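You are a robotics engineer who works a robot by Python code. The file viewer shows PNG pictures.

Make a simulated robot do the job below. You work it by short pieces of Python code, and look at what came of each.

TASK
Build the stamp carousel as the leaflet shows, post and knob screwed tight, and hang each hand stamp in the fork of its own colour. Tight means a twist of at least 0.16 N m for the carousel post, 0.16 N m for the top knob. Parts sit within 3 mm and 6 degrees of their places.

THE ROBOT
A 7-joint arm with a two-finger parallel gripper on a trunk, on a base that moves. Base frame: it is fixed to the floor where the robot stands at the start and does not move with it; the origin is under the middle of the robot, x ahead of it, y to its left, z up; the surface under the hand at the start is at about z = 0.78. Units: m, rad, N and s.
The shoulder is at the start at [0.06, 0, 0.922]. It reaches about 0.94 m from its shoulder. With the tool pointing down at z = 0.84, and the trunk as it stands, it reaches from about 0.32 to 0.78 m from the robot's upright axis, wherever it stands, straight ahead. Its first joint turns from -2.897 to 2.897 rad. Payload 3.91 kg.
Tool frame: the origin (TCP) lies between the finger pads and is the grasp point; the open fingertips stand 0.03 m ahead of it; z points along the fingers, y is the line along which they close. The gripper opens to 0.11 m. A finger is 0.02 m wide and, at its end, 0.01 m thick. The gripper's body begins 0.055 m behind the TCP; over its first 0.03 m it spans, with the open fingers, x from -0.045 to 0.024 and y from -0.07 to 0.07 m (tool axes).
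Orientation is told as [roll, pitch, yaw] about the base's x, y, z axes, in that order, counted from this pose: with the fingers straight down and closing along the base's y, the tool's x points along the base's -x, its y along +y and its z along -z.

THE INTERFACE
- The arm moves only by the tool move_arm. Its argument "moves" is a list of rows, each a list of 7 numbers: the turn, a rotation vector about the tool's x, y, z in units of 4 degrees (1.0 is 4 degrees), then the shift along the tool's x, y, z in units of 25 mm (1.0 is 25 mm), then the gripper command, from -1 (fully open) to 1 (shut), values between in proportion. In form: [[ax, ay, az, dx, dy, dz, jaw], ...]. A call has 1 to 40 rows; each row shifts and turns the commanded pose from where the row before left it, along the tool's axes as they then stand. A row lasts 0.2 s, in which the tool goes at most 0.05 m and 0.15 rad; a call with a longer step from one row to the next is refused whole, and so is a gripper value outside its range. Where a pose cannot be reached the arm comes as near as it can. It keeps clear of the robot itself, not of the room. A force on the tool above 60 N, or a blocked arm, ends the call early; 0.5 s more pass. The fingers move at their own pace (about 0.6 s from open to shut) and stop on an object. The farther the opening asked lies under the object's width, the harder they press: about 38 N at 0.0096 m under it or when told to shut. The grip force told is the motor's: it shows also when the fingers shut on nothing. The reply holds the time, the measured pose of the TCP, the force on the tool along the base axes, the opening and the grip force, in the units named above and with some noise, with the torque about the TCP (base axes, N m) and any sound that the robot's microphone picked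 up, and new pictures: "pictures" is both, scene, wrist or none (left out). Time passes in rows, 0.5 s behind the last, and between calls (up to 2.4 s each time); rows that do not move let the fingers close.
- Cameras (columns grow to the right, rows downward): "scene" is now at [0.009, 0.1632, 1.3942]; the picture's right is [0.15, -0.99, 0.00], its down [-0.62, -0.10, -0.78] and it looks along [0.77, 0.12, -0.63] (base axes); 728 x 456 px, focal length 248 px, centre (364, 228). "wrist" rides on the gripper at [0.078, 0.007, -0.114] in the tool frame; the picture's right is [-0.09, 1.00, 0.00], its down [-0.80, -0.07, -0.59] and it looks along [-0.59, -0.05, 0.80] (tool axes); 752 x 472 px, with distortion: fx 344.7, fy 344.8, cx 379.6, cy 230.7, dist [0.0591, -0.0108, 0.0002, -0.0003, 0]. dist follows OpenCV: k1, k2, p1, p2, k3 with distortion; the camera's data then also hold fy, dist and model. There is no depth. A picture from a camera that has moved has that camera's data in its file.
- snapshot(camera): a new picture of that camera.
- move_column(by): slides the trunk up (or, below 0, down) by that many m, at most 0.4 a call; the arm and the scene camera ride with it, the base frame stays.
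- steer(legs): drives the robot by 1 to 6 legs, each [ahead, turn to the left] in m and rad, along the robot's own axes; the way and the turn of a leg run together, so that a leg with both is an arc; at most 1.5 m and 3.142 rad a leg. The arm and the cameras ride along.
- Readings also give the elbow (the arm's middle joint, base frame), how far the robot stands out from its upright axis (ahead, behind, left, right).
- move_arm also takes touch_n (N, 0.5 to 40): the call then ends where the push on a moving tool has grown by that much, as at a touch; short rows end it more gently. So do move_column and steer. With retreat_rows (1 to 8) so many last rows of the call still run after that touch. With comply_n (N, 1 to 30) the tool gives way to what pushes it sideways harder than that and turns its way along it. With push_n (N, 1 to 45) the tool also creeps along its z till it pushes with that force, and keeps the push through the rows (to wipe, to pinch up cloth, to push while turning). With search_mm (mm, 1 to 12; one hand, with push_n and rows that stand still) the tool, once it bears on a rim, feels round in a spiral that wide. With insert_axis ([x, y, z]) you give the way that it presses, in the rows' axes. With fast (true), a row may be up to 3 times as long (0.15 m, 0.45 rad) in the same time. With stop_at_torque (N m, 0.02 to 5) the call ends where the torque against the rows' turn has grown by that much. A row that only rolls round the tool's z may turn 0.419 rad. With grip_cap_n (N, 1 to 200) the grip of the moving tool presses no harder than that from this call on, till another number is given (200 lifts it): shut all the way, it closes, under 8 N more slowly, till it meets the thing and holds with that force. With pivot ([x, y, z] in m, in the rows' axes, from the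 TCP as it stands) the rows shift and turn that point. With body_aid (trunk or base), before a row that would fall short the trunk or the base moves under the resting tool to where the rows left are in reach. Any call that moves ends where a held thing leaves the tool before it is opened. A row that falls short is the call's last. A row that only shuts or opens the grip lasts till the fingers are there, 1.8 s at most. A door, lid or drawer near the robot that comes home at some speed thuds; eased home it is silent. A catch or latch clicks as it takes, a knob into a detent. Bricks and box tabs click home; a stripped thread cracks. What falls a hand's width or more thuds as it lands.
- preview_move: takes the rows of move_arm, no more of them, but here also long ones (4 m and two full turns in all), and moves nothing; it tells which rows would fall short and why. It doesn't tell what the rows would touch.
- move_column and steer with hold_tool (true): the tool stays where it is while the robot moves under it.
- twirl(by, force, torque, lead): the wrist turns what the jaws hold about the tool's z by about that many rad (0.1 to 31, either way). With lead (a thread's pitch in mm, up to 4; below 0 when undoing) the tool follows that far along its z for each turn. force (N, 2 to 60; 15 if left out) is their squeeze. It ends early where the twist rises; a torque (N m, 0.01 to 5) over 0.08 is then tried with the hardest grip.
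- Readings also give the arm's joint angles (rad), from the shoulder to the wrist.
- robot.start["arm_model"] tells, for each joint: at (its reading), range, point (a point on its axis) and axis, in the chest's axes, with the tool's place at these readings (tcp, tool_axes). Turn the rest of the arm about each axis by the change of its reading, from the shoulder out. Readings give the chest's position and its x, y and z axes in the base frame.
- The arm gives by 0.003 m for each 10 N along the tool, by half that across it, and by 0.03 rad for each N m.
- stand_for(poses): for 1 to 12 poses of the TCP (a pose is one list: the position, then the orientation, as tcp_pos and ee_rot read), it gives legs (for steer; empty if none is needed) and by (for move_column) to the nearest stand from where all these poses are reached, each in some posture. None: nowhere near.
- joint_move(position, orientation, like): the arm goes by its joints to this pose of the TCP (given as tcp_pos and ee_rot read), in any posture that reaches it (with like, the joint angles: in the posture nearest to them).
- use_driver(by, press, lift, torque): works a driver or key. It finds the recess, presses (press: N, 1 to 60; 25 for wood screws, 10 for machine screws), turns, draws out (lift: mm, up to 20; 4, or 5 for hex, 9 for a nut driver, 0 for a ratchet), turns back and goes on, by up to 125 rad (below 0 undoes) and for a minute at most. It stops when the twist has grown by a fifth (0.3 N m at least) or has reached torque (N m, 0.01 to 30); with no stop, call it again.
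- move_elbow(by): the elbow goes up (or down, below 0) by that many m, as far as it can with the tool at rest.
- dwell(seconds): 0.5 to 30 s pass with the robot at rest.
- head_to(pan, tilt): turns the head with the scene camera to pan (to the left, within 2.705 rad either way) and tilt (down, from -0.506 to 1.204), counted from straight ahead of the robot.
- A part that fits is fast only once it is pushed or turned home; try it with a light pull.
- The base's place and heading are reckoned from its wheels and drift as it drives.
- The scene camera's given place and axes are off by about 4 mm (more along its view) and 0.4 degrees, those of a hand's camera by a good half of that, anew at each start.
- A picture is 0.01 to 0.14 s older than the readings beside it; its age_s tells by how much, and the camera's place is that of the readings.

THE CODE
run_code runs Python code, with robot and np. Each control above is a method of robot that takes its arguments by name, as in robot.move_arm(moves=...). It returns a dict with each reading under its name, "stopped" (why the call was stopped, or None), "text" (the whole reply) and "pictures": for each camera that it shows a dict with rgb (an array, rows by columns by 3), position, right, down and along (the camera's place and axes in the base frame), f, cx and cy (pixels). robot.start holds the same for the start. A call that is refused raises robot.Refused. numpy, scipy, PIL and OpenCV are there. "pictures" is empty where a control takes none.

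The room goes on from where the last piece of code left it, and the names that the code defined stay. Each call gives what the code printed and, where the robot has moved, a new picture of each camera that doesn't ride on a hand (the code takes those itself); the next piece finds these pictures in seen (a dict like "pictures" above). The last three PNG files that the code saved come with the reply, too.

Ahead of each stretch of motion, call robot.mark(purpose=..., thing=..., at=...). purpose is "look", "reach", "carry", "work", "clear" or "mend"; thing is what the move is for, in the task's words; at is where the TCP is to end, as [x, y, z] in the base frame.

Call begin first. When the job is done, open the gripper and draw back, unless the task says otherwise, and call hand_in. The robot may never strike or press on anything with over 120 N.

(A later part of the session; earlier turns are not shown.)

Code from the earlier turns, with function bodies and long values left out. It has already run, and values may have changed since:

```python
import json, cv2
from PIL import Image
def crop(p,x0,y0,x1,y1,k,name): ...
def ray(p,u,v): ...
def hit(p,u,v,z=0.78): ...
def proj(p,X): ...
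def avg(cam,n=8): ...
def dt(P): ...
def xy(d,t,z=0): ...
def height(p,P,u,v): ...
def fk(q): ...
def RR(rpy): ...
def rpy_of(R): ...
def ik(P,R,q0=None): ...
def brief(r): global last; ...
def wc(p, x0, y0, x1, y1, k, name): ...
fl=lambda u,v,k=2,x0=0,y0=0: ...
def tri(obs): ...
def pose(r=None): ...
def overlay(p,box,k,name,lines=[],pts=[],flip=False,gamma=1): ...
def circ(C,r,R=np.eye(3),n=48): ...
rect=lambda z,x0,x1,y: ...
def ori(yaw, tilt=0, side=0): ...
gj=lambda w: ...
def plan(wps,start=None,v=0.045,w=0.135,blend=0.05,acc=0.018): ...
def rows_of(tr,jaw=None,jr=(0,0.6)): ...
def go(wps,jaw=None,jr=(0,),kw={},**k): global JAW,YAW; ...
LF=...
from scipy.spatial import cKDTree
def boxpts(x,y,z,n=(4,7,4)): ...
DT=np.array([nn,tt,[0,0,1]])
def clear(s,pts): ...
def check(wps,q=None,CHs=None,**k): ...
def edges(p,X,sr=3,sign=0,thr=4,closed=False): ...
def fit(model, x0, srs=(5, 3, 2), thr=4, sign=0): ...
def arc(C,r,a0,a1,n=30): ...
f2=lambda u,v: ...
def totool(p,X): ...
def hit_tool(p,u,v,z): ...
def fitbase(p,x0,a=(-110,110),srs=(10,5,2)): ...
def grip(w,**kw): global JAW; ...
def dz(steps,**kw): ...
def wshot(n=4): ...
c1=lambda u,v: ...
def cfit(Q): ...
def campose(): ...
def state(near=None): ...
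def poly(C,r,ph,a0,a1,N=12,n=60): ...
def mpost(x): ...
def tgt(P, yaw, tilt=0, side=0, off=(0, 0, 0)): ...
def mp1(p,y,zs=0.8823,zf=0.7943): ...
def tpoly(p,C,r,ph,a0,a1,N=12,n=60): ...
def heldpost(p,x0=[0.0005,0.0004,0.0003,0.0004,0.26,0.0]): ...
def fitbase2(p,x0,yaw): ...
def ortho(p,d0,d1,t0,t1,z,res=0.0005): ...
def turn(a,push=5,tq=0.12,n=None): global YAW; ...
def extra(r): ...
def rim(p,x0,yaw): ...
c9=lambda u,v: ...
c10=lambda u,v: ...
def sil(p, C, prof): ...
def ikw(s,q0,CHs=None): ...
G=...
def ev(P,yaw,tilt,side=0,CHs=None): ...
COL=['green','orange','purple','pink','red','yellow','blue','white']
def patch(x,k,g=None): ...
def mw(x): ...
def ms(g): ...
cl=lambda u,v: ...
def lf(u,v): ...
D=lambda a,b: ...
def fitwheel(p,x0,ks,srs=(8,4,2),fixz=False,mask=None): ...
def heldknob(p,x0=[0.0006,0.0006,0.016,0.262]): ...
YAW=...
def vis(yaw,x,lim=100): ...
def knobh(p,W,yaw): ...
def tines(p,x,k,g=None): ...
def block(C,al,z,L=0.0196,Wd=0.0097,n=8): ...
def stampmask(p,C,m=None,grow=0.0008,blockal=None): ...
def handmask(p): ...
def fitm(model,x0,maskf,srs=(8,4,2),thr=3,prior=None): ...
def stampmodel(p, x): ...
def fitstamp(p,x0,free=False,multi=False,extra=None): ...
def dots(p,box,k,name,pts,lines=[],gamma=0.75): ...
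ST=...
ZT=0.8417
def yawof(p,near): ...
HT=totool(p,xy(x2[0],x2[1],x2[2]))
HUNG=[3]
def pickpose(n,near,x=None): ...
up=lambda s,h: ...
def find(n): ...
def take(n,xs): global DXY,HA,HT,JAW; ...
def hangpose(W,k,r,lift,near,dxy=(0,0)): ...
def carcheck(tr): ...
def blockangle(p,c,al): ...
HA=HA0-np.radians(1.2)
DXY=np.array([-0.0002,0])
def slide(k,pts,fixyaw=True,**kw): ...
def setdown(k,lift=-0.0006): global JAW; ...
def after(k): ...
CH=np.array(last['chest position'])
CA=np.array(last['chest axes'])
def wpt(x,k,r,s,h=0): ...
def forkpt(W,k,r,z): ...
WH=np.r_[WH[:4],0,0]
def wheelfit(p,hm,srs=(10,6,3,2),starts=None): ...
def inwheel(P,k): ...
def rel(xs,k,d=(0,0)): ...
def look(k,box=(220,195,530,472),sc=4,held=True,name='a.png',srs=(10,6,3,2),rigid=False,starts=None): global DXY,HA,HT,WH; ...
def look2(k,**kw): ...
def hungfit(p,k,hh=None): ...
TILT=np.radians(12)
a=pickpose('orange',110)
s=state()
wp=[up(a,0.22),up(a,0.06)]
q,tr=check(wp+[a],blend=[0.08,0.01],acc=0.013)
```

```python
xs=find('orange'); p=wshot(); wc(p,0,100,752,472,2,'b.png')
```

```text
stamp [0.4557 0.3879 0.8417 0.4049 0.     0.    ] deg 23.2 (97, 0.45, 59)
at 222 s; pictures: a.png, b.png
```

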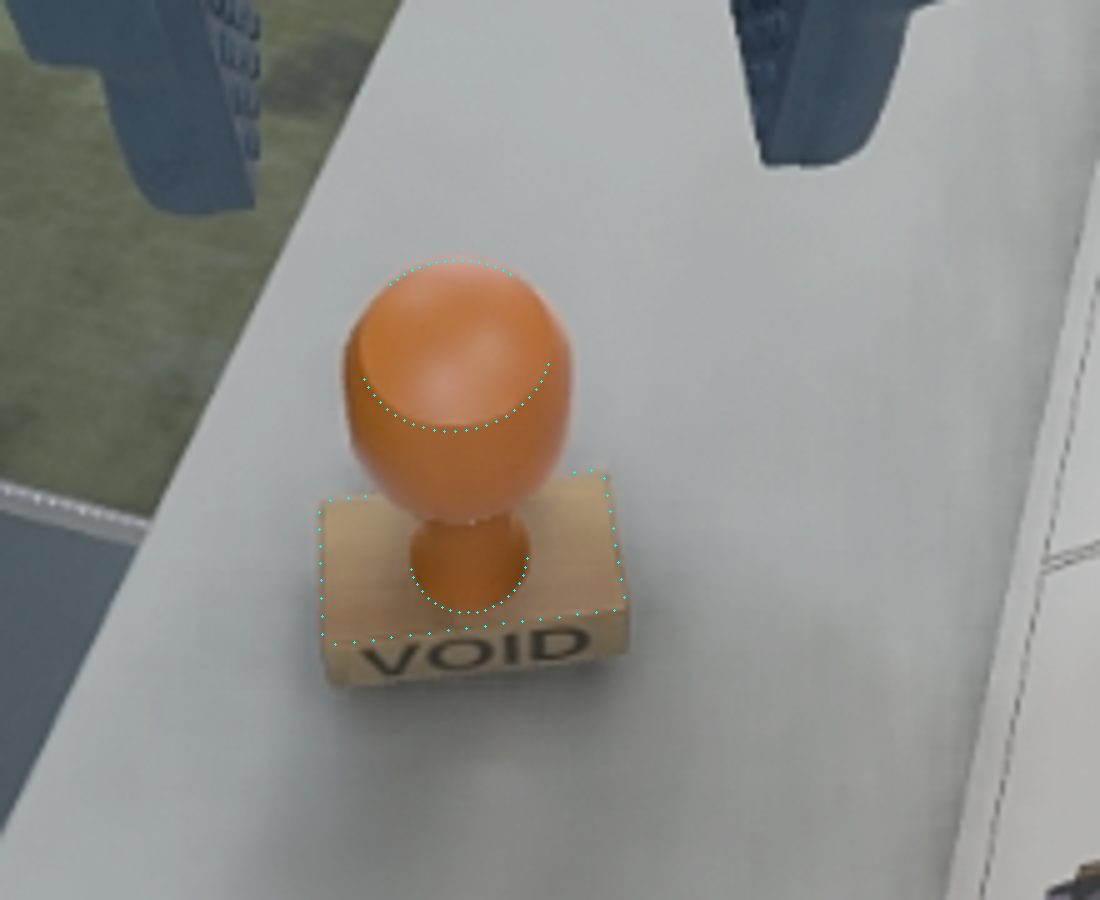

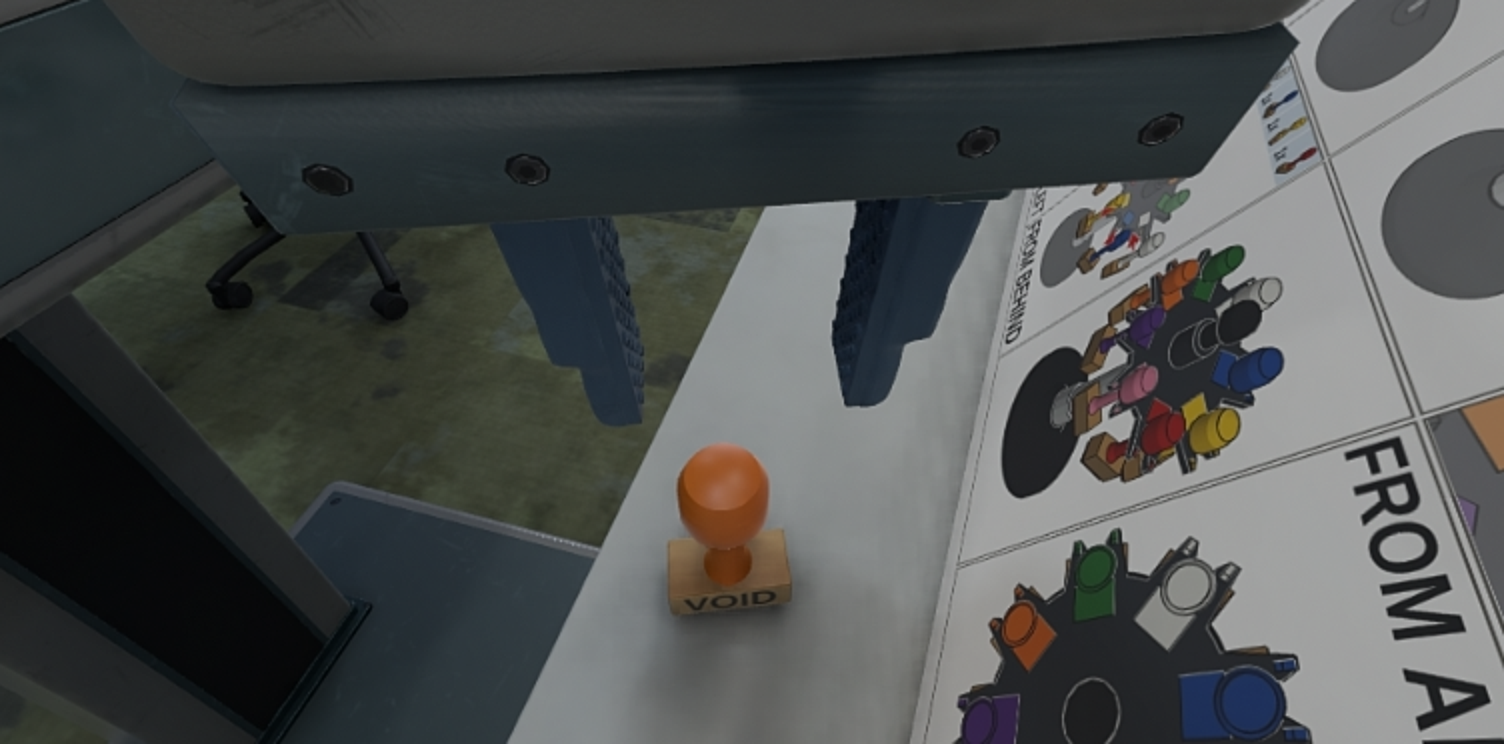

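```python
Wo=p
o=np.array([0.525,0.296,0.78]); ea=np.array([0.043,0.428,0]); eb=np.array([0.141,-0.014,0.27]); ea/=np.linalg.norm(ea); eb/=np.linalg.norm(eb)
Bv,Av=np.meshgrid(np.arange(0.14,0,-0.00016),np.arange(0.22,0.0,-0.00016),indexing='ij')
X=(o+Av[...,None]*ea+Bv[...,None]*eb)@DT; qq=proj(Wo,X.reshape(-1,3)).reshape(*Av.shape,2).astype(np.float32)
Image.fromarray((255*(cv2.remap(Wo['rgb'],qq[...,0],qq[...,1],cv2.INTER_CUBIC)/255.)**0.6).astype(np.uint8)).save('b.png')
ok=take('orange',xs)
```

```text
t 223.6 tcp [0.539  0.2543 0.8572] rot [ 0.003 -0.208  1.724] F [0.4, 0.8, -0.6] T [0.0, 0.01, -0.02] w 0.0458 ff 0.0 stop None
   q [0.496, 0.677, 0.33, 2.393, -0.166, 0.225, -2.023] base [0.1836, 0.3664, -0.241] chest [0.1879, 0.3674, 1.1241]
   rows 6 state [0.4563 0.3847 0.8589 1.9813 0.2087 0.0023] err [-0.0018  0.0014 -0.0001  0.0056 -0.0008  0.0023]
    ["joints allow a turn about the tool's z of: [6.283, -1.92]"]
stamp [0.4558 0.3886 0.8417 0.3783 0.     0.    ] deg 21.7 (90, 0.57, 47)
equator in tool [ 0.0018 -0.0011  0.0271]
t 224.9 tcp [0.5416 0.255  0.8581] rot [ 0.001 -0.208  1.724] F [-0.2, -0.8, 0.5] T [0.03, -0.03, 0.03] w 0.0257 ff 18.6 stop None
   q [0.49, 0.679, 0.33, 2.389, -0.164, 0.227, -2.019] base [0.1836, 0.3664, -0.241] chest [0.1878, 0.3674, 1.1241]
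stamp [ 0.4566  0.3873  0.8417  0.399  -0.0003 -0.0007] deg 22.9 (82, 0.29, 61)
held [-0.0002  0.0004  0.016 ] 89.30786468930957
at 225 s; pictures: scene, b.png, a.png
```

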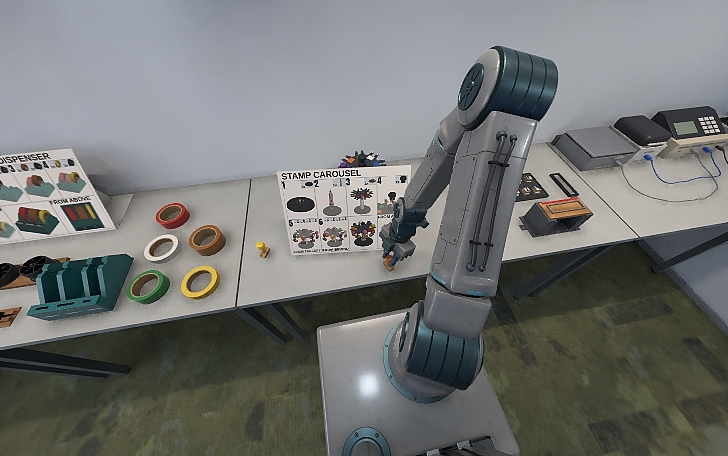

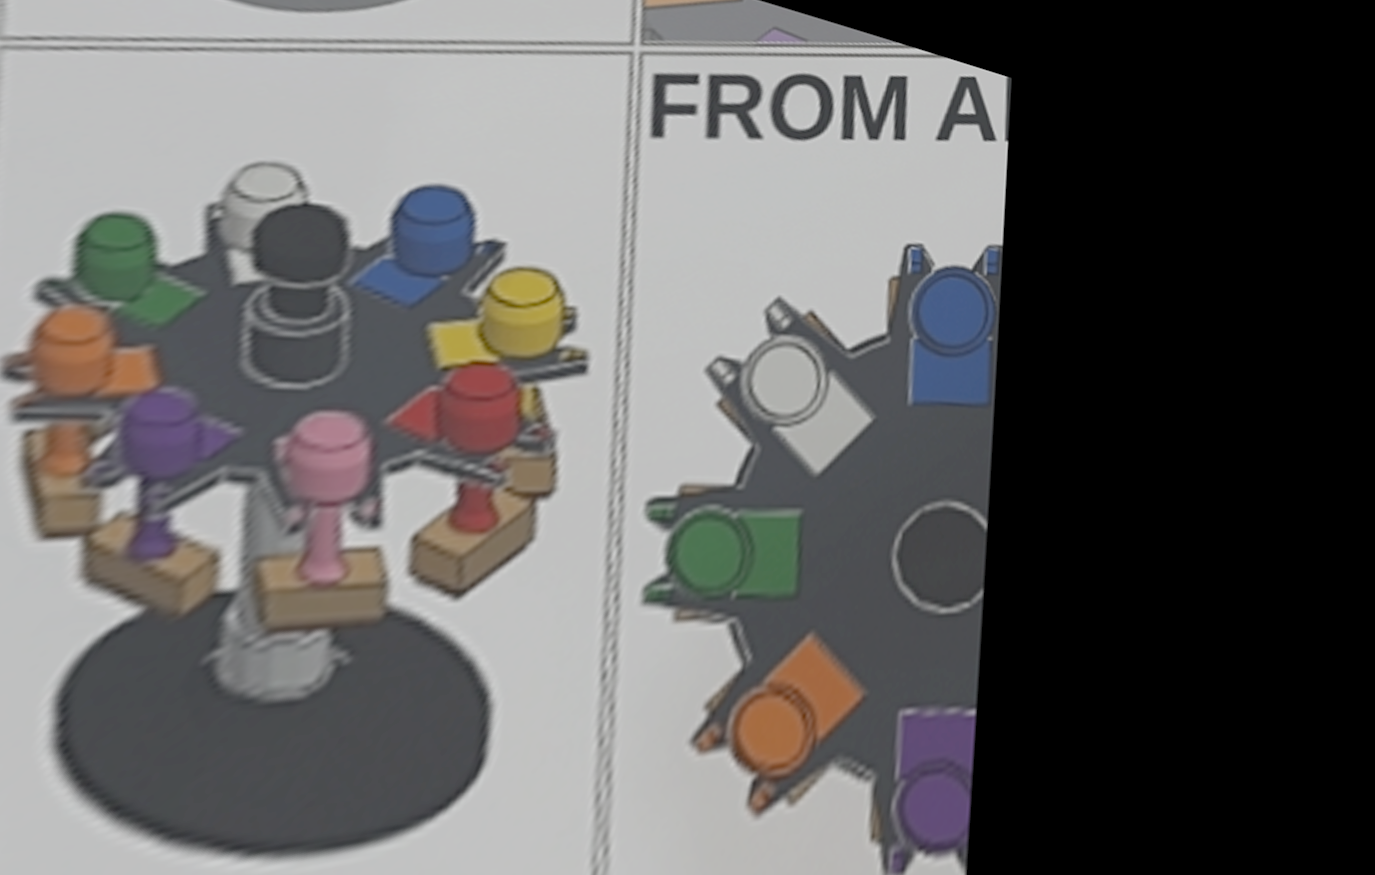

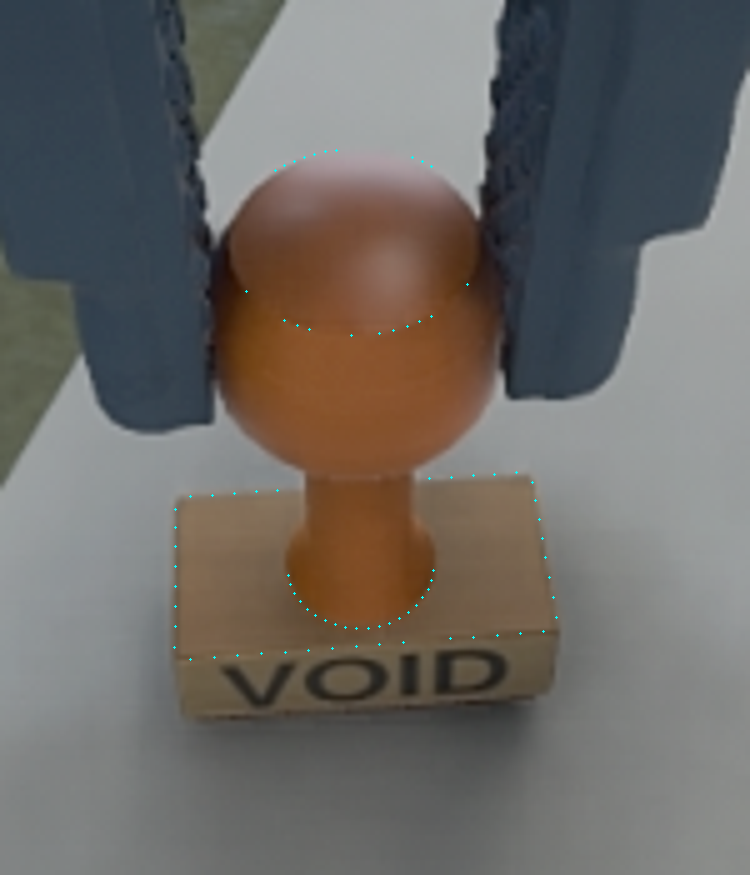

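```python
s=state()
robot.mark(purpose='carry',thing='orange hand stamp',at=list(xy(*hangpose(WH,1,0.072,0,0.8)[:3])))
wp=[up(s,0.2),(0.58,0.44,1.19,1.45,TILT)]
q,tr=check(wp,blend=[0.1],acc=0.012)
r=go(wp,blend=[0.1],acc=0.012)
r=brief(robot.steer(legs=[[0.138,0]]))
b0=hangpose(WH,1,0.118,0.009,0.8); b=hangpose(WH,1,0.107,0.009,0.8)
wp=[(0.86,0.49,1.19,0.9,TILT),up(b0,0.10)]
q,tr=check(wp+[b0,b],blend=[0.06,0.01,0.01],acc=0.012); carcheck(tr)
r=go(wp,blend=[0.06],acc=0.012)
```

```text
n 12 min hand-leaflet, arm-leaflet, wall, -ikerr [ 0.0598  0.1067  0.3546 -0.    ] at [ 0  0 12  4] q end [ 0.32  0.15  0.32  1.84  0.18  1.14 -1.51] q7 -2.18 -1.51
t 227.8 tcp [0.6763 0.2786 1.1905] rot [ 0.002 -0.203  1.192] F [0.2, 0.3, -0.3] T [0.01, 0.02, -0.01] w 0.0257 ff 18.4 stop None
   q [0.579, 0.182, 0.632, 1.82, 0.105, 1.143, -1.435] base [0.1836, 0.3664, -0.241] chest [0.1874, 0.3668, 1.1228]
   rows 12 state [0.5837 0.4434 1.1908 1.4519 0.2056 0.0026] err [ 0.0037  0.0034  0.0008  0.0019 -0.0039  0.0026]
    ["joints allow a turn about the tool's z of: [4.538, -2.618]"]
t 229.3 tcp [0.8149 0.2452 1.1905] rot [ 0.002 -0.203  1.192] F [0.3, -1.0, -0.3] T [-0.02, 0.03, -0.01] w 0.0257 ff 17.8 stop None
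   q [0.579, 0.182, 0.632, 1.822, 0.105, 1.141, -1.436] base [0.3252, 0.3343, -0.244] chest [0.3247, 0.3346, 1.1231]
n 13 min hand-leaflet, arm-leaflet, wall, -ikerr [ 0.1084  0.1623  0.0104 -0.    ] at [ 0 13  9  1] q end [ 0.    0.83  0.11  1.43  0.08  0.71 -0.74] q7 -1.5 -0.71
radius, stamp bottom z: [(0.123, 1.11), (0.117, 1.11), (0.105, 1.11), (0.088, 1.11), (0.072, 1.11), (0.071, 1.105), (0.084, 1.082), (0.097, 1.044), (0.109, 1.004), (0.119, 0.962), (0.119, 0.921), (0.119, 0.892), (0.114, 0.876), (0.108, 0.876)]
t 232.1 tcp [1.0207 0.2391 1.0566] rot [-0.002 -0.206  0.503] F [0.1, -0.2, -0.1] T [-0.01, 0.0, 0.01] w 0.0257 ff 18.8 stop None
   q [0.148, 0.75, 0.379, 1.323, -0.169, 0.939, -0.543] base [0.3252, 0.3343, -0.244] chest [0.3244, 0.3347, 1.1231]
   rows 11 state [ 0.9246  0.4909  1.0542  0.7612  0.2075 -0.0036] err [-0.0002 -0.0015 -0.0015 -0.0013 -0.0019 -0.0036]
    ["joints allow a turn about the tool's z of: [4.014, -2.967]"]
at 232 s; pictures: scene
```

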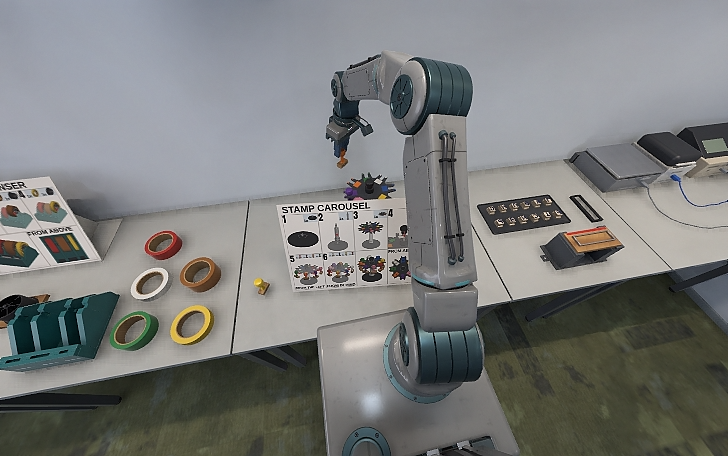

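```python
W_old=WH.copy()
p=look2(1,box=(180,195,570,472),sc=3.5,starts=[np.array([a,b,0,0,0,0]) for a in (-0.005,0,0.005) for b in (-0.005,0,0.005)])
print(WH-W_old); wc(p,0,100,752,472,2,'b.png')
```

```text
numpy/_core/fromnumeric.py:3860: RuntimeWarning: Mean of empty slice.
  return _methods._mean(a, axis=axis, dtype=dtype,
numpy/_core/_methods.py:144: RuntimeWarning: invalid value encountered in scalar divide
  ret = ret.dtype.type(ret / rcount)
wheel [ 0.8485  0.4169  0.9142 -0.0492 -0.0511 -0.0735] -2.82 (25, 0.13, 24)
orange radius 0.0997 side 0.0019 head over plate 0.1152 block angle err 0.7
[ 0.0075  0.0034 -0.002  -0.0142 -0.0598 -0.0262]
at 232 s; pictures: a.png, b.png
```

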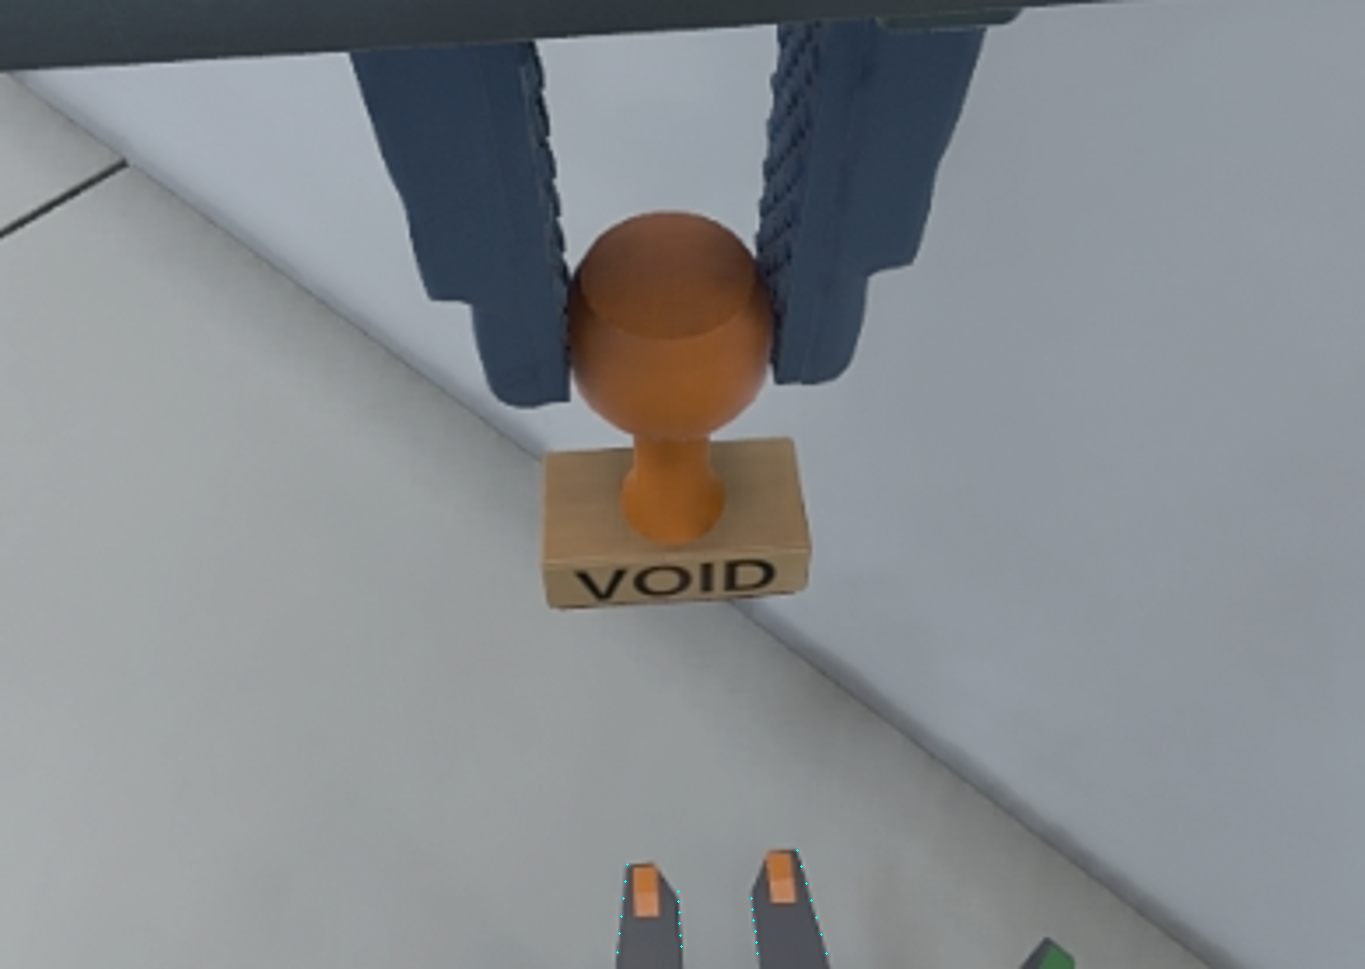

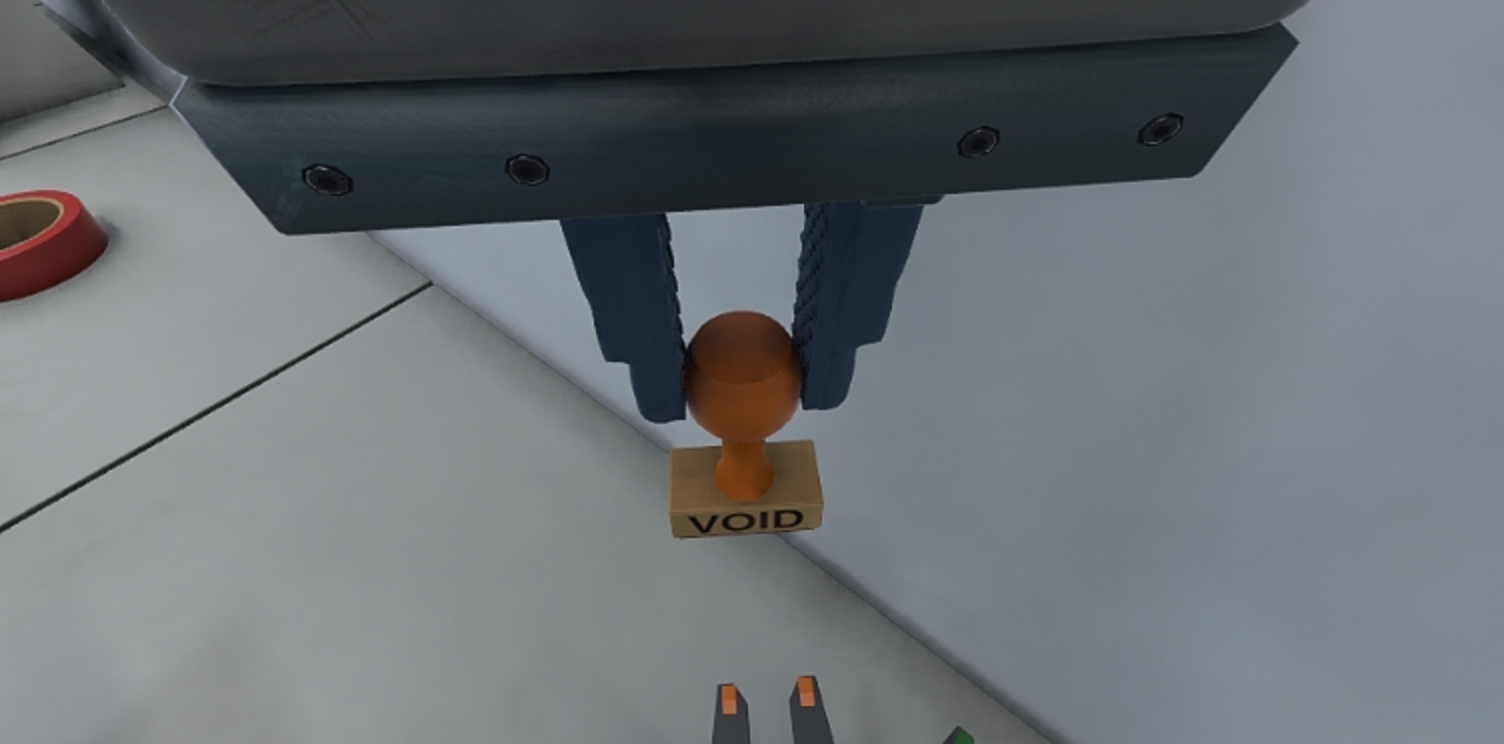

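```python
WH=W_old.copy(); P0=forkpt(WH,1,0.0917,WH[2])
Q=np.array([dt(hit(p,*fl(u,v,3.5,180,195),P0[2])) for u,v in ((641,864),(783,850))]); sh=Q.mean(0)-P0; print(sh)
print([dt(hit(p,*fl(u,v,2,0,100))) for u,v in ((432,283),(660,448),(790,541),(1048,741))])
c=dt(p['T']+p['R']@HT); ya=yawof(p,YAW); x3,_=fitstamp(p,[*c,ya+HA],free=True); print(np.degrees(x3[3]-ya)%180)
Qb=[dt(hit(p,*fl(u,v,3.5,180,195),c[2]-h)) for u,v,h in ((547,453,0.05),(791,437,0.05),(552,608,0.062),(803,591,0.062))]
print([np.degrees(np.arctan2(*(A-B_)[1::-1])-ya) for A,B_ in ((Qb[0],Qb[1]),(Qb[2],Qb[3]))])
```

```text
[ 0.0036 -0.0015  0.    ]
[array([1.0133, 0.8877, 0.78  ]), array([1.0113, 0.6337, 0.78  ]), array([1.0119, 0.533 , 0.78  ]), array([1.0081, 0.3881, 0.78  ])]
stamp [ 0.9267  0.4937  1.0386 -0.8312 -0.0004 -0.0003] deg -47.6 (95, 0.24, 78)
88.76009141144222
[np.float64(88.7785507470455), np.float64(88.59441461158704)]
at 232 s; pictures: none, as the robot has not moved
```

```python
WH[:2]+=sh[:2]; HA=np.radians(88.7); HT=totool(p,xy(*x3[:3]))
b0=hangpose(WH,1,0.113,0.009,0.8); b=hangpose(WH,1,0.105,0.008,0.8)
r=go([b0,b],blend=[0.012],acc=0.009)
```

```text
t 234.0 tcp [1.013  0.2336 0.9576] rot [ 0.004 -0.21   0.518] F [0.6, -1.0, 0.1] T [-0.03, -0.03, -0.01] w 0.0257 ff 18.1 stop None
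   q [0.161, 0.866, 0.356, 1.419, -0.194, 0.737, -0.572] base [0.3252, 0.3343, -0.244] chest [0.3245, 0.3347, 1.1231]
   rows 7 state [0.921  0.4827 0.9567 0.7764 0.2128 0.0021] err [0.0018 0.0007 0.0016 0.0033 0.0033 0.0021]
    ["joints allow a turn about the tool's z of: [4.363, -2.967]"]
at 234 s; pictures: scene
```

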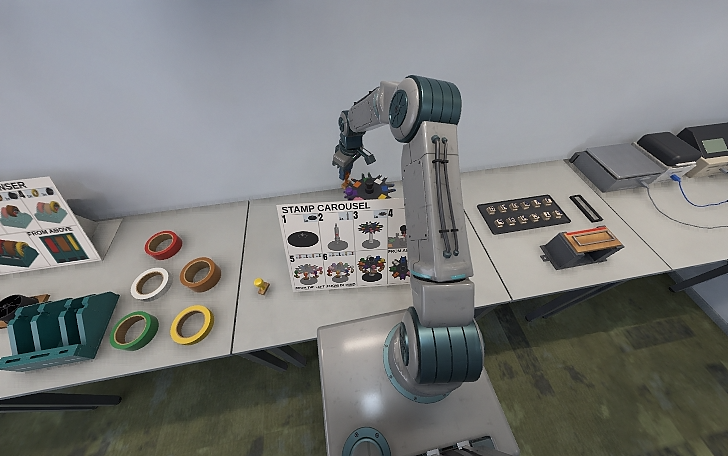

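```python
p=look(1,box=(180,195,570,472),sc=3.5); print(WH-W_old)
```

```text
wheel [ 0.8464  0.4119  0.9154 -0.037   0.0149 -0.043 ] -2.12 (129, 0.11, 127)
stamp [ 0.9229  0.4855  0.9411  2.3227 -0.0001  0.0001] deg 133.1 (65, 0.18, 56)
slip [ 0.0002  0.0001 -0.    ] -0.1
orange radius 0.1060 side 0.0017 head over plate 0.0098 block angle err 0.3
[ 0.0054 -0.0017 -0.0008 -0.002   0.0062  0.0043]
at 234 s; pictures: a.png
```

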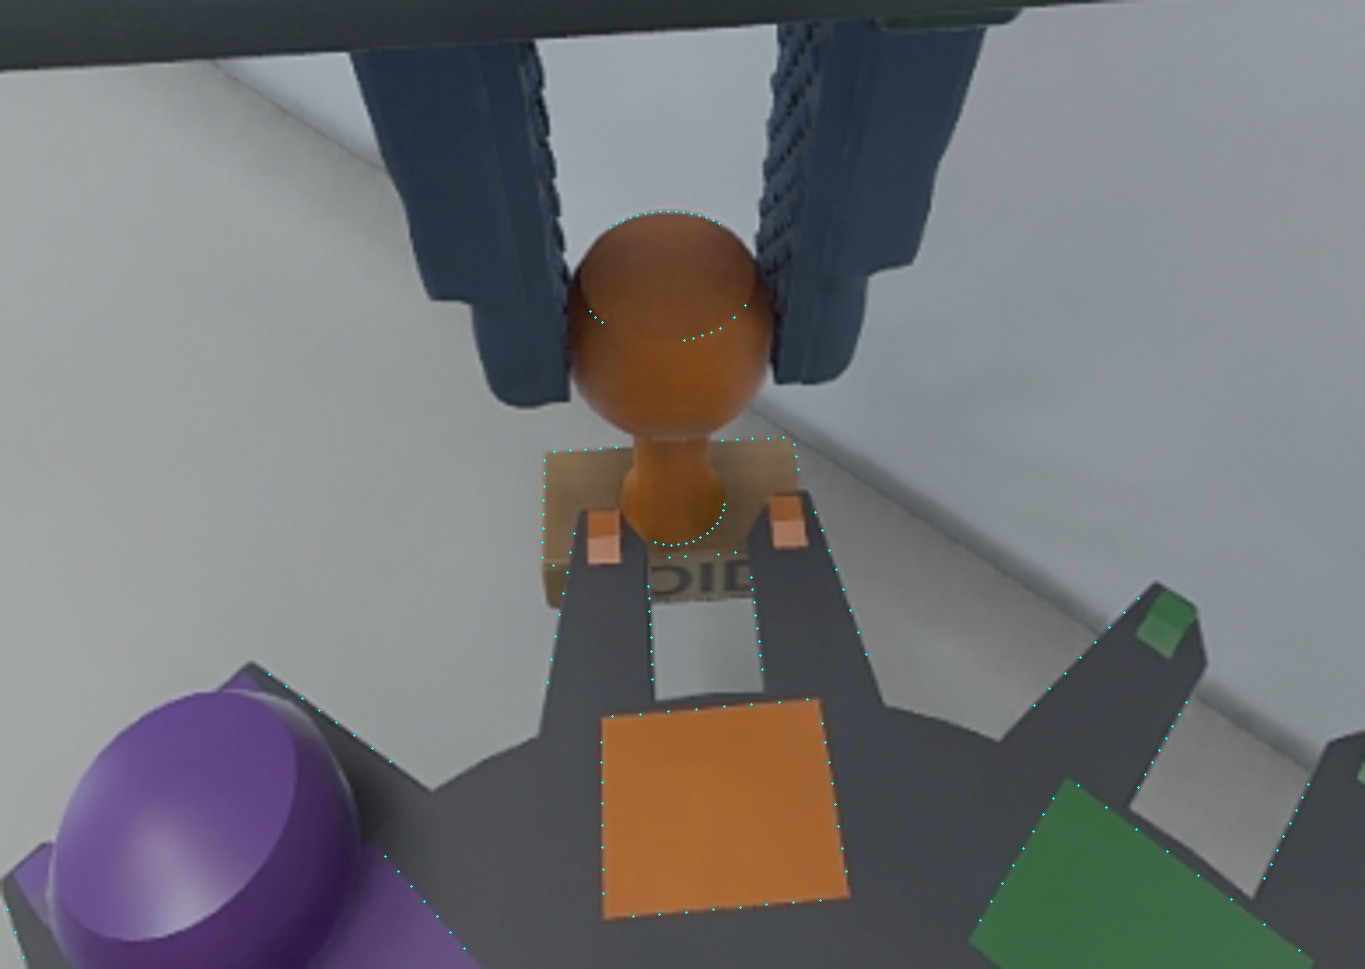

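```python
def slide(k,pts,fixyaw=True,**kw):
    s=state()
    er=(s[3]+HA-WH[3]-k*np.pi/4)%np.pi-np.pi/2; o3=s[3:]-[er if fixyaw and abs(er)>0.012 else 0,0,0]
    wp=[np.r_[forkpt(WH,k,r,WH[2])+[0,0,0.018+l]-np.r_[DXY,0]-DT@ori(*o3)@HT,o3] for r,l in pts]
    o=dict(v=0.006,acc=0.003,blend=0.004); o.update(kw)
    return go(wp,**o)
SL=[(0.098,0.008),(0.077,0.006),(0.0714,0.0003)]
r=slide(1,SL)
pb=look2(1)
```

```text
t 235.8 tcp [0.9829 0.2146 0.9483] rot [ 0.004 -0.21   0.518] F [0.2, 0.0, -0.7] T [0.0, -0.06, 0.05] w 0.0257 ff 18.6 stop None
   q [0.22, 0.826, 0.363, 1.536, -0.192, 0.667, -0.607] base [0.3252, 0.3343, -0.244] chest [0.3245, 0.3346, 1.1231]
   rows 8 state [0.8952 0.4581 0.9481 0.7774 0.2133 0.0031] err [-0.0018  0.0006  0.0001  0.001   0.0005  0.001 ]
    ["joints allow a turn about the tool's z of: [4.363, -2.967]"]
wheel [ 0.8433  0.4114  0.9158 -0.037   0.0077 -0.0453] -2.12 (159, 0.18, 156)
orange radius 0.0731 side -0.0001 head over plate 0.0005 block angle err 0.4
at 236 s; pictures: scene, a.png
```

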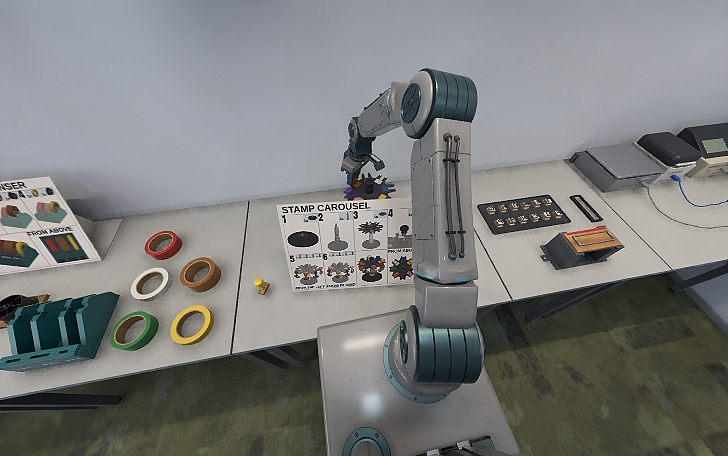

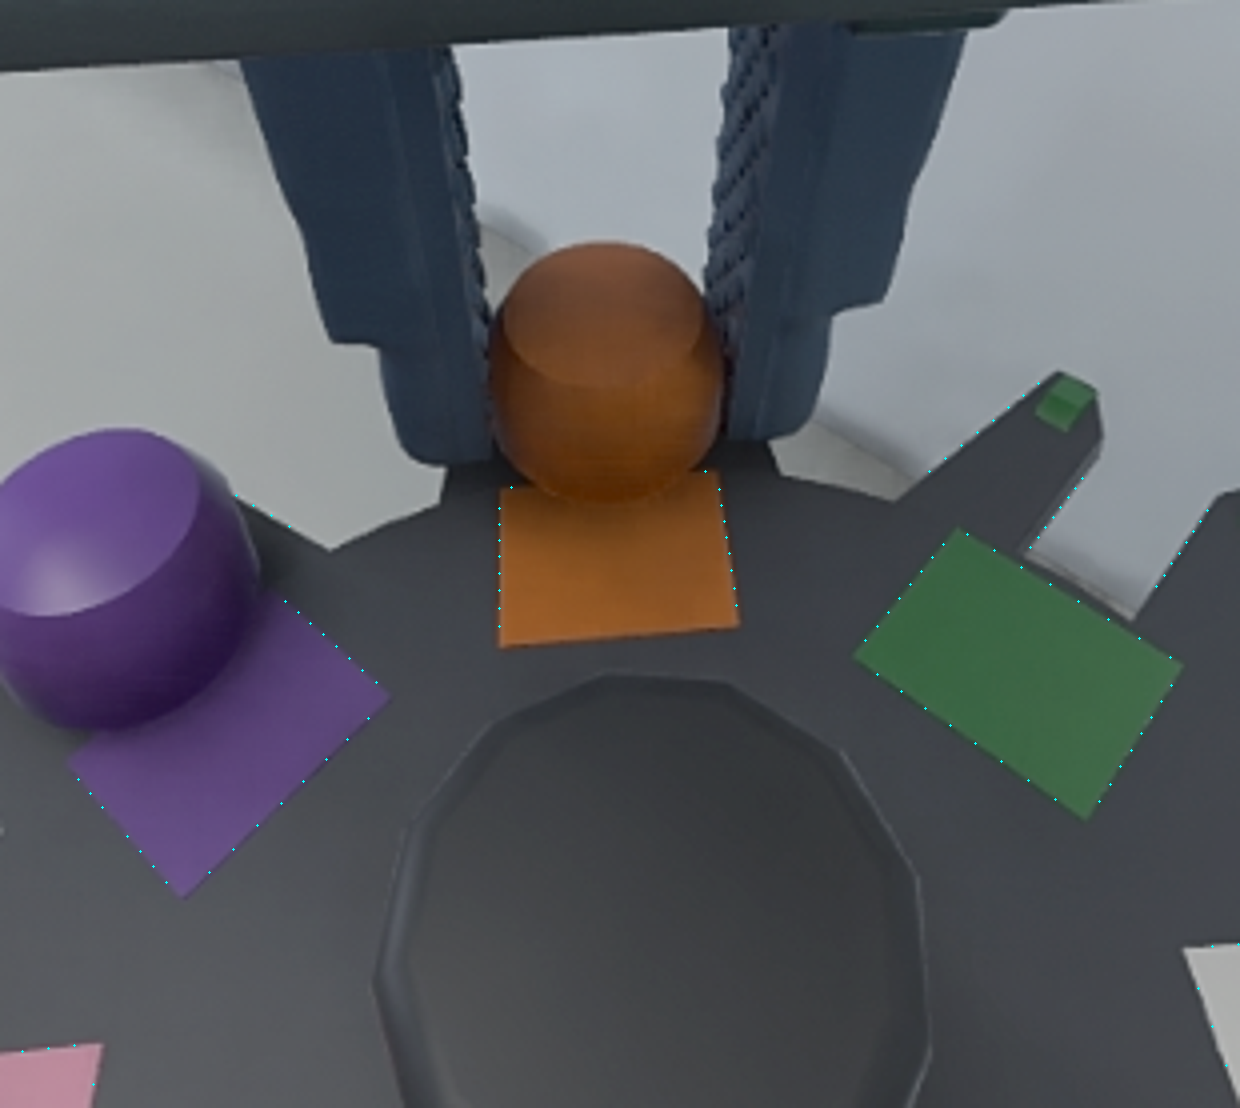

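```python
def setdown(k,move=True,lift=-0.0006):
    global pb
    if move:
        r=slide(k,[(0.0715,lift)],fixyaw=False,acc=0.002); pb=look2(k)
    robot.mark(purpose='clear',thing=COL[k]+' hand stamp',at=list(xy(*(state()[:3]+[0,0,0.06]))))
    r=grip(0.036); HUNG.append(k)
setdown(1)
```

```text
t 236.4 tcp [0.9831 0.2144 0.947 ] rot [ 0.004 -0.215  0.516] F [3.8, 1.7, 0.1] T [0.05, -0.12, 0.03] w 0.0257 ff 18.3 stop None
   q [0.222, 0.826, 0.365, 1.541, -0.19, 0.66, -0.609] base [0.3252, 0.3343, -0.244] chest [0.3247, 0.3349, 1.1231]
   rows 2 state [0.8957 0.458  0.9475 0.7775 0.2151 0.0032] err [0.0017 0.0009 0.0005 0.0001 0.0018 0.0001]
    ["joints allow a turn about the tool's z of: [4.363, -2.967]"]
wheel [ 0.8439  0.4114  0.9165 -0.0333 -0.0017 -0.0458] -1.91 (154, 0.18, 151)
orange radius 0.0730 side -0.0004 head over plate -0.0002 block angle err 0.2
t 237.1 tcp [0.9812 0.2148 0.9467] rot [-0.002 -0.209  0.521] F [-0.5, 0.3, 0.6] T [-0.01, 0.02, -0.02] w 0.0358 ff 0.1 stop None
   q [0.218, 0.82, 0.358, 1.548, -0.195, 0.656, -0.604] base [0.3252, 0.3343, -0.244] chest [0.3245, 0.3346, 1.1231]
at 237 s; pictures: scene, a.png
```

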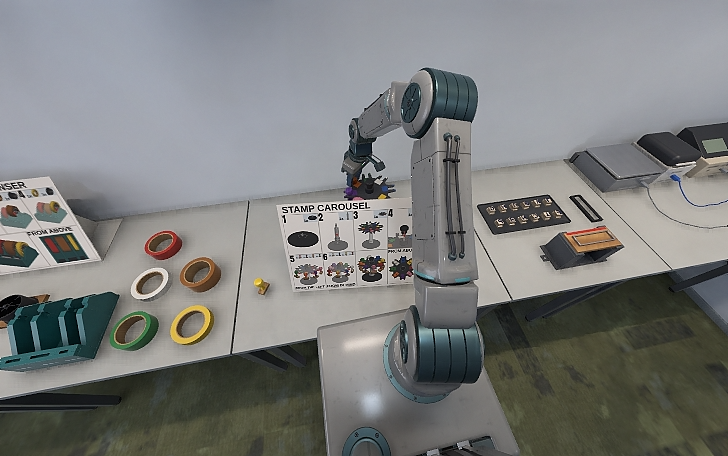

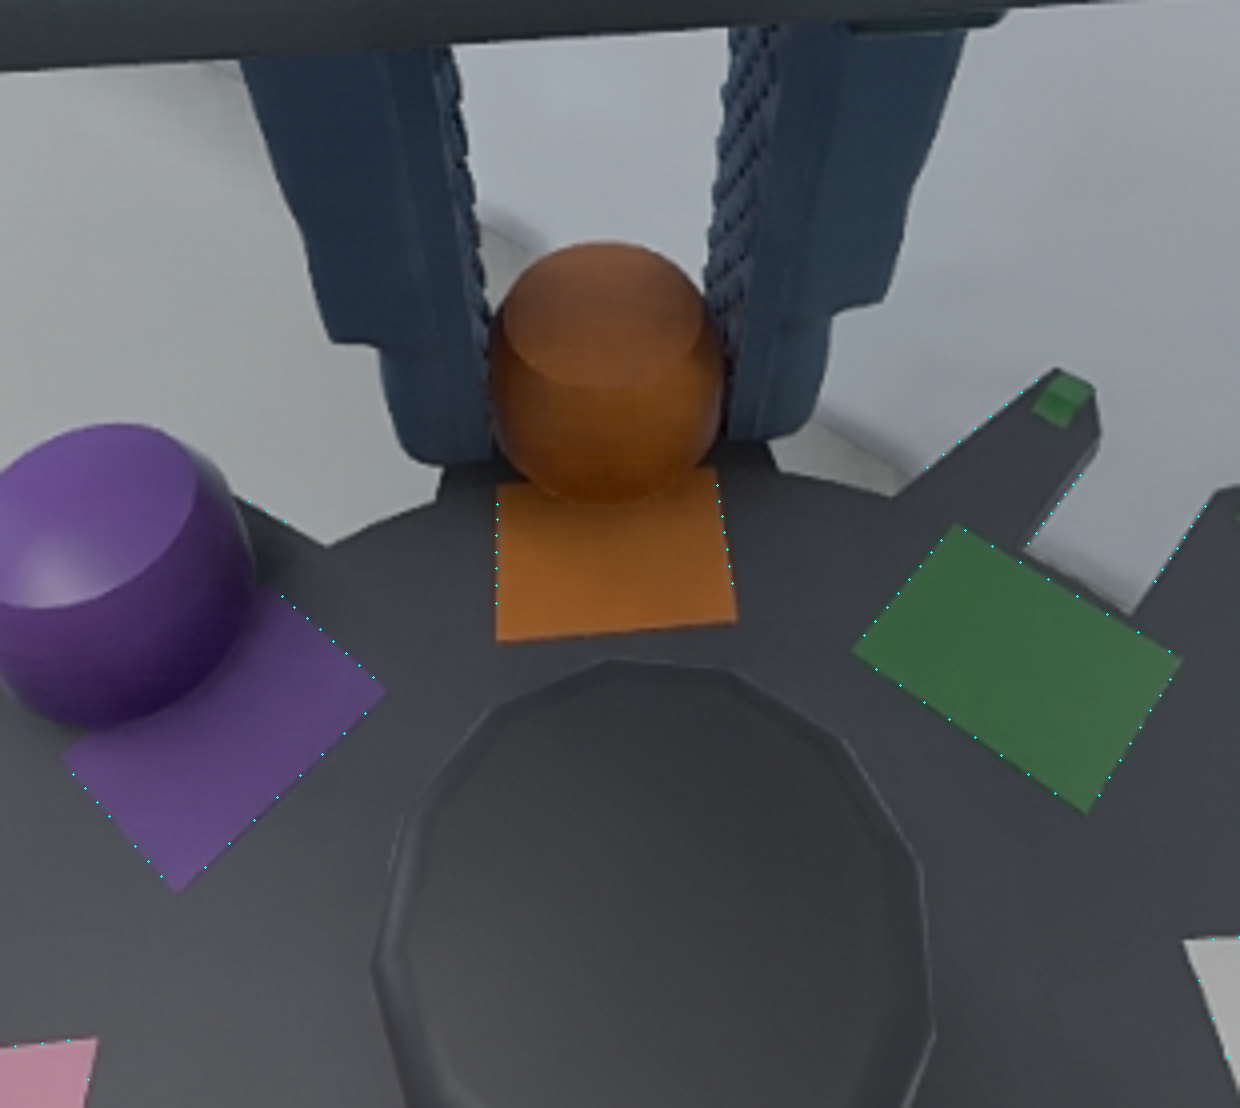

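```python
p=after(1); hungfit(p,2)
for n in ('green','white','blue','yellow','red'): ST[n][0]+=0.003; ST[n][1]-=0.0015
LFT=cKDTree(np.r_[LF,G]+[0.003,-0.0015,0])
TILT=np.radians(15); GO=(0,0,0.028); a=pickpose('green',110); s=state()
wp=[up(s,0.09),(0.86,0.25,1.05,1.4,TILT),up(a,0.16)+[0.01,-0.01,0,0,0,0],up(a,0.06)]; bl=[0.04,0.08,0.05]
q,tr=check(wp+[a],blend=bl+[0.01],acc=0.013); print(robot.preview_move(moves=rows_of(tr))['text']); print(tr[:6])
```

```text
wheel [ 0.8437  0.4103  0.9168 -0.0541 -0.0106 -0.0446] -3.1 (154, 0.19, 151)
orange hangs at radius 0.0738 side -0.0001 (top r 0.0109) (48, 0.11)
purple hangs at radius 0.0736 side -0.0010 (top r 0.0109) (48, 0.09)
n 17 min hand-leaflet, arm-leaflet, wall, -ikerr [ 0.0578  0.0686  0.0417 -0.    ] at [13 14  0 10] q end [ 0.95  0.89  0.51  1.88 -0.38  0.69 -2.19] q7 -2.29 -0.8
every row is in reach
[[ 0.8934  0.4556  0.9478  0.7771  0.2111 -0.0037]
 [ 0.8934  0.4556  0.9568  0.7771  0.2111 -0.0037]
 [ 0.8934  0.4556  0.9787  0.7771  0.2111 -0.0037]
 [ 0.8931  0.4538  1.0133  0.7827  0.2115 -0.0037]
 [ 0.8879  0.4218  1.0396  0.8797  0.2194 -0.0031]
 [ 0.8807  0.3778  1.0424  1.0128  0.2303 -0.0023]]
at 237 s; pictures: scene, a.png
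```

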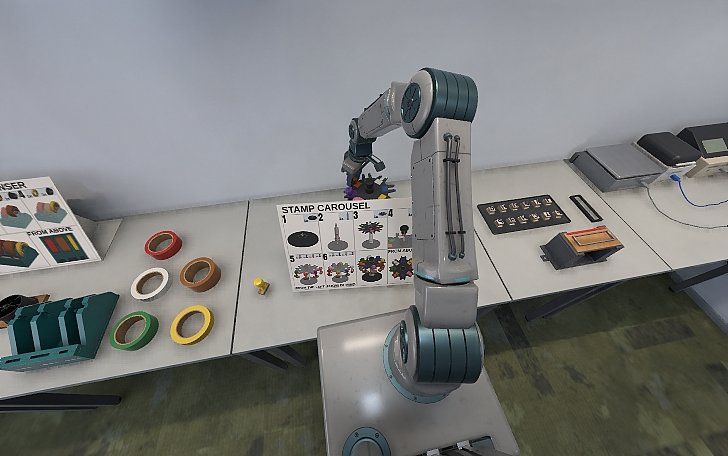

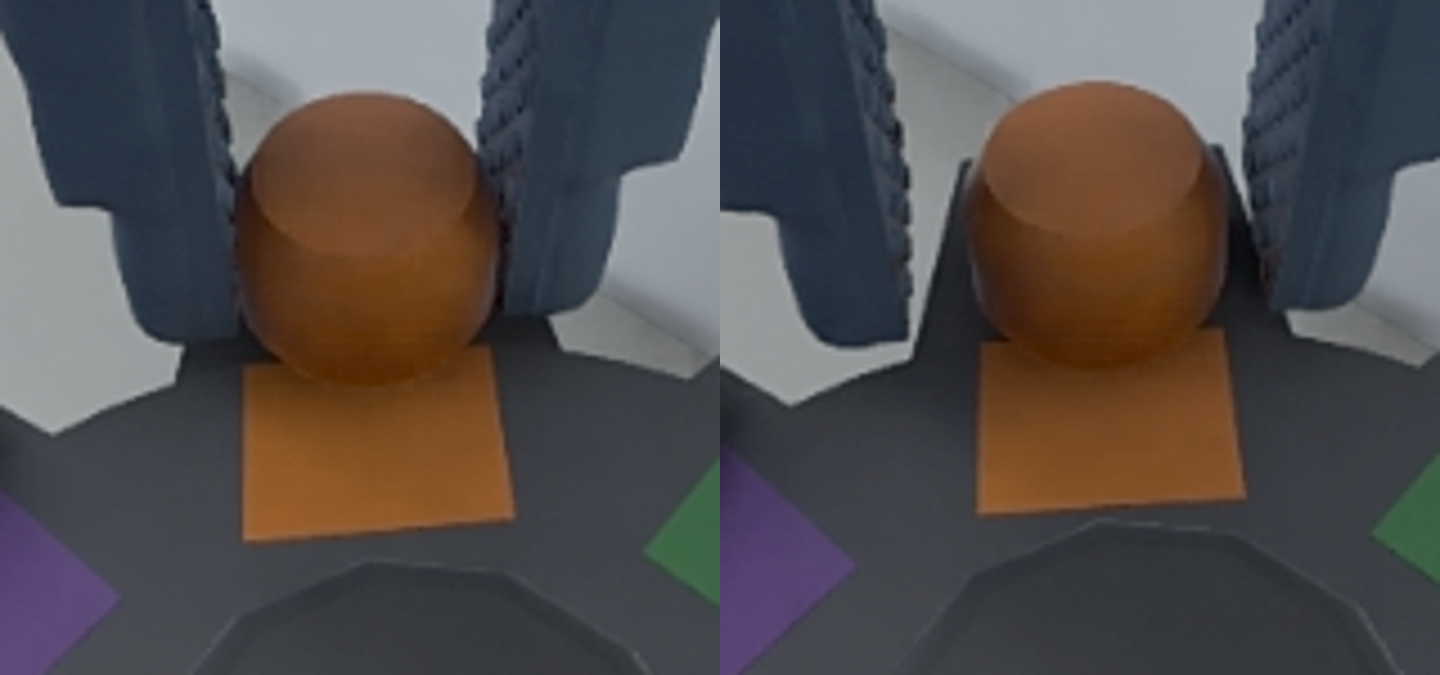

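```python
robot.mark(purpose='reach',thing='green hand stamp',at=list(xy(*a[:3])))
r=go(wp,jaw=0.046,jr=(0.22,),blend=bl,acc=0.013)
```

```text
t 240.7 tcp [0.7149 0.0234 0.9166] rot [ 0.001 -0.267  1.69 ] F [0.2, -1.2, -0.6] T [-0.04, -0.04, -0.01] w 0.0457 ff 0.0 stop None
   q [1.058, 0.808, 0.66, 1.897, -0.405, 0.819, -2.133] base [0.3252, 0.3343, -0.244] chest [0.3244, 0.3346, 1.1235]
   rows 16 state [0.6849 0.2061 0.918  1.95   0.269  0.0004] err [-0.001   0.0016 -0.0012 -0.0047  0.0072  0.0004]
    ["joints allow a turn about the tool's z of: [6.283, -1.396]"]
at 241 s; pictures: scene
```

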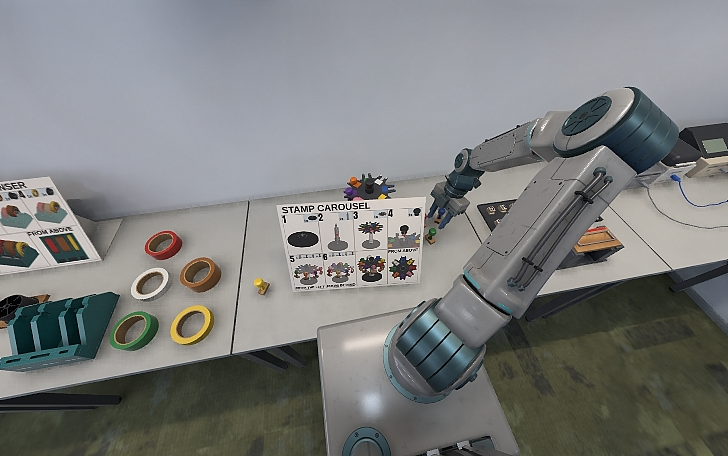

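```python
xs=find('green'); p=wshot(); wc(p,0,100,752,472,2,'b.png')
xr,_=fitstamp(p,[*ST['red'][:2],ZT,np.radians(ST['red'][2])],multi=True)
```

```text
stamp [0.6757 0.2143 0.8417 0.3359 0.     0.    ] deg 19.2 (98, 0.45, 67)
stamp [0.75   0.2253 0.8417 0.4311 0.     0.    ] deg 24.7 (96, 0.38, 73)
at 241 s; pictures: a.png, b.png
```

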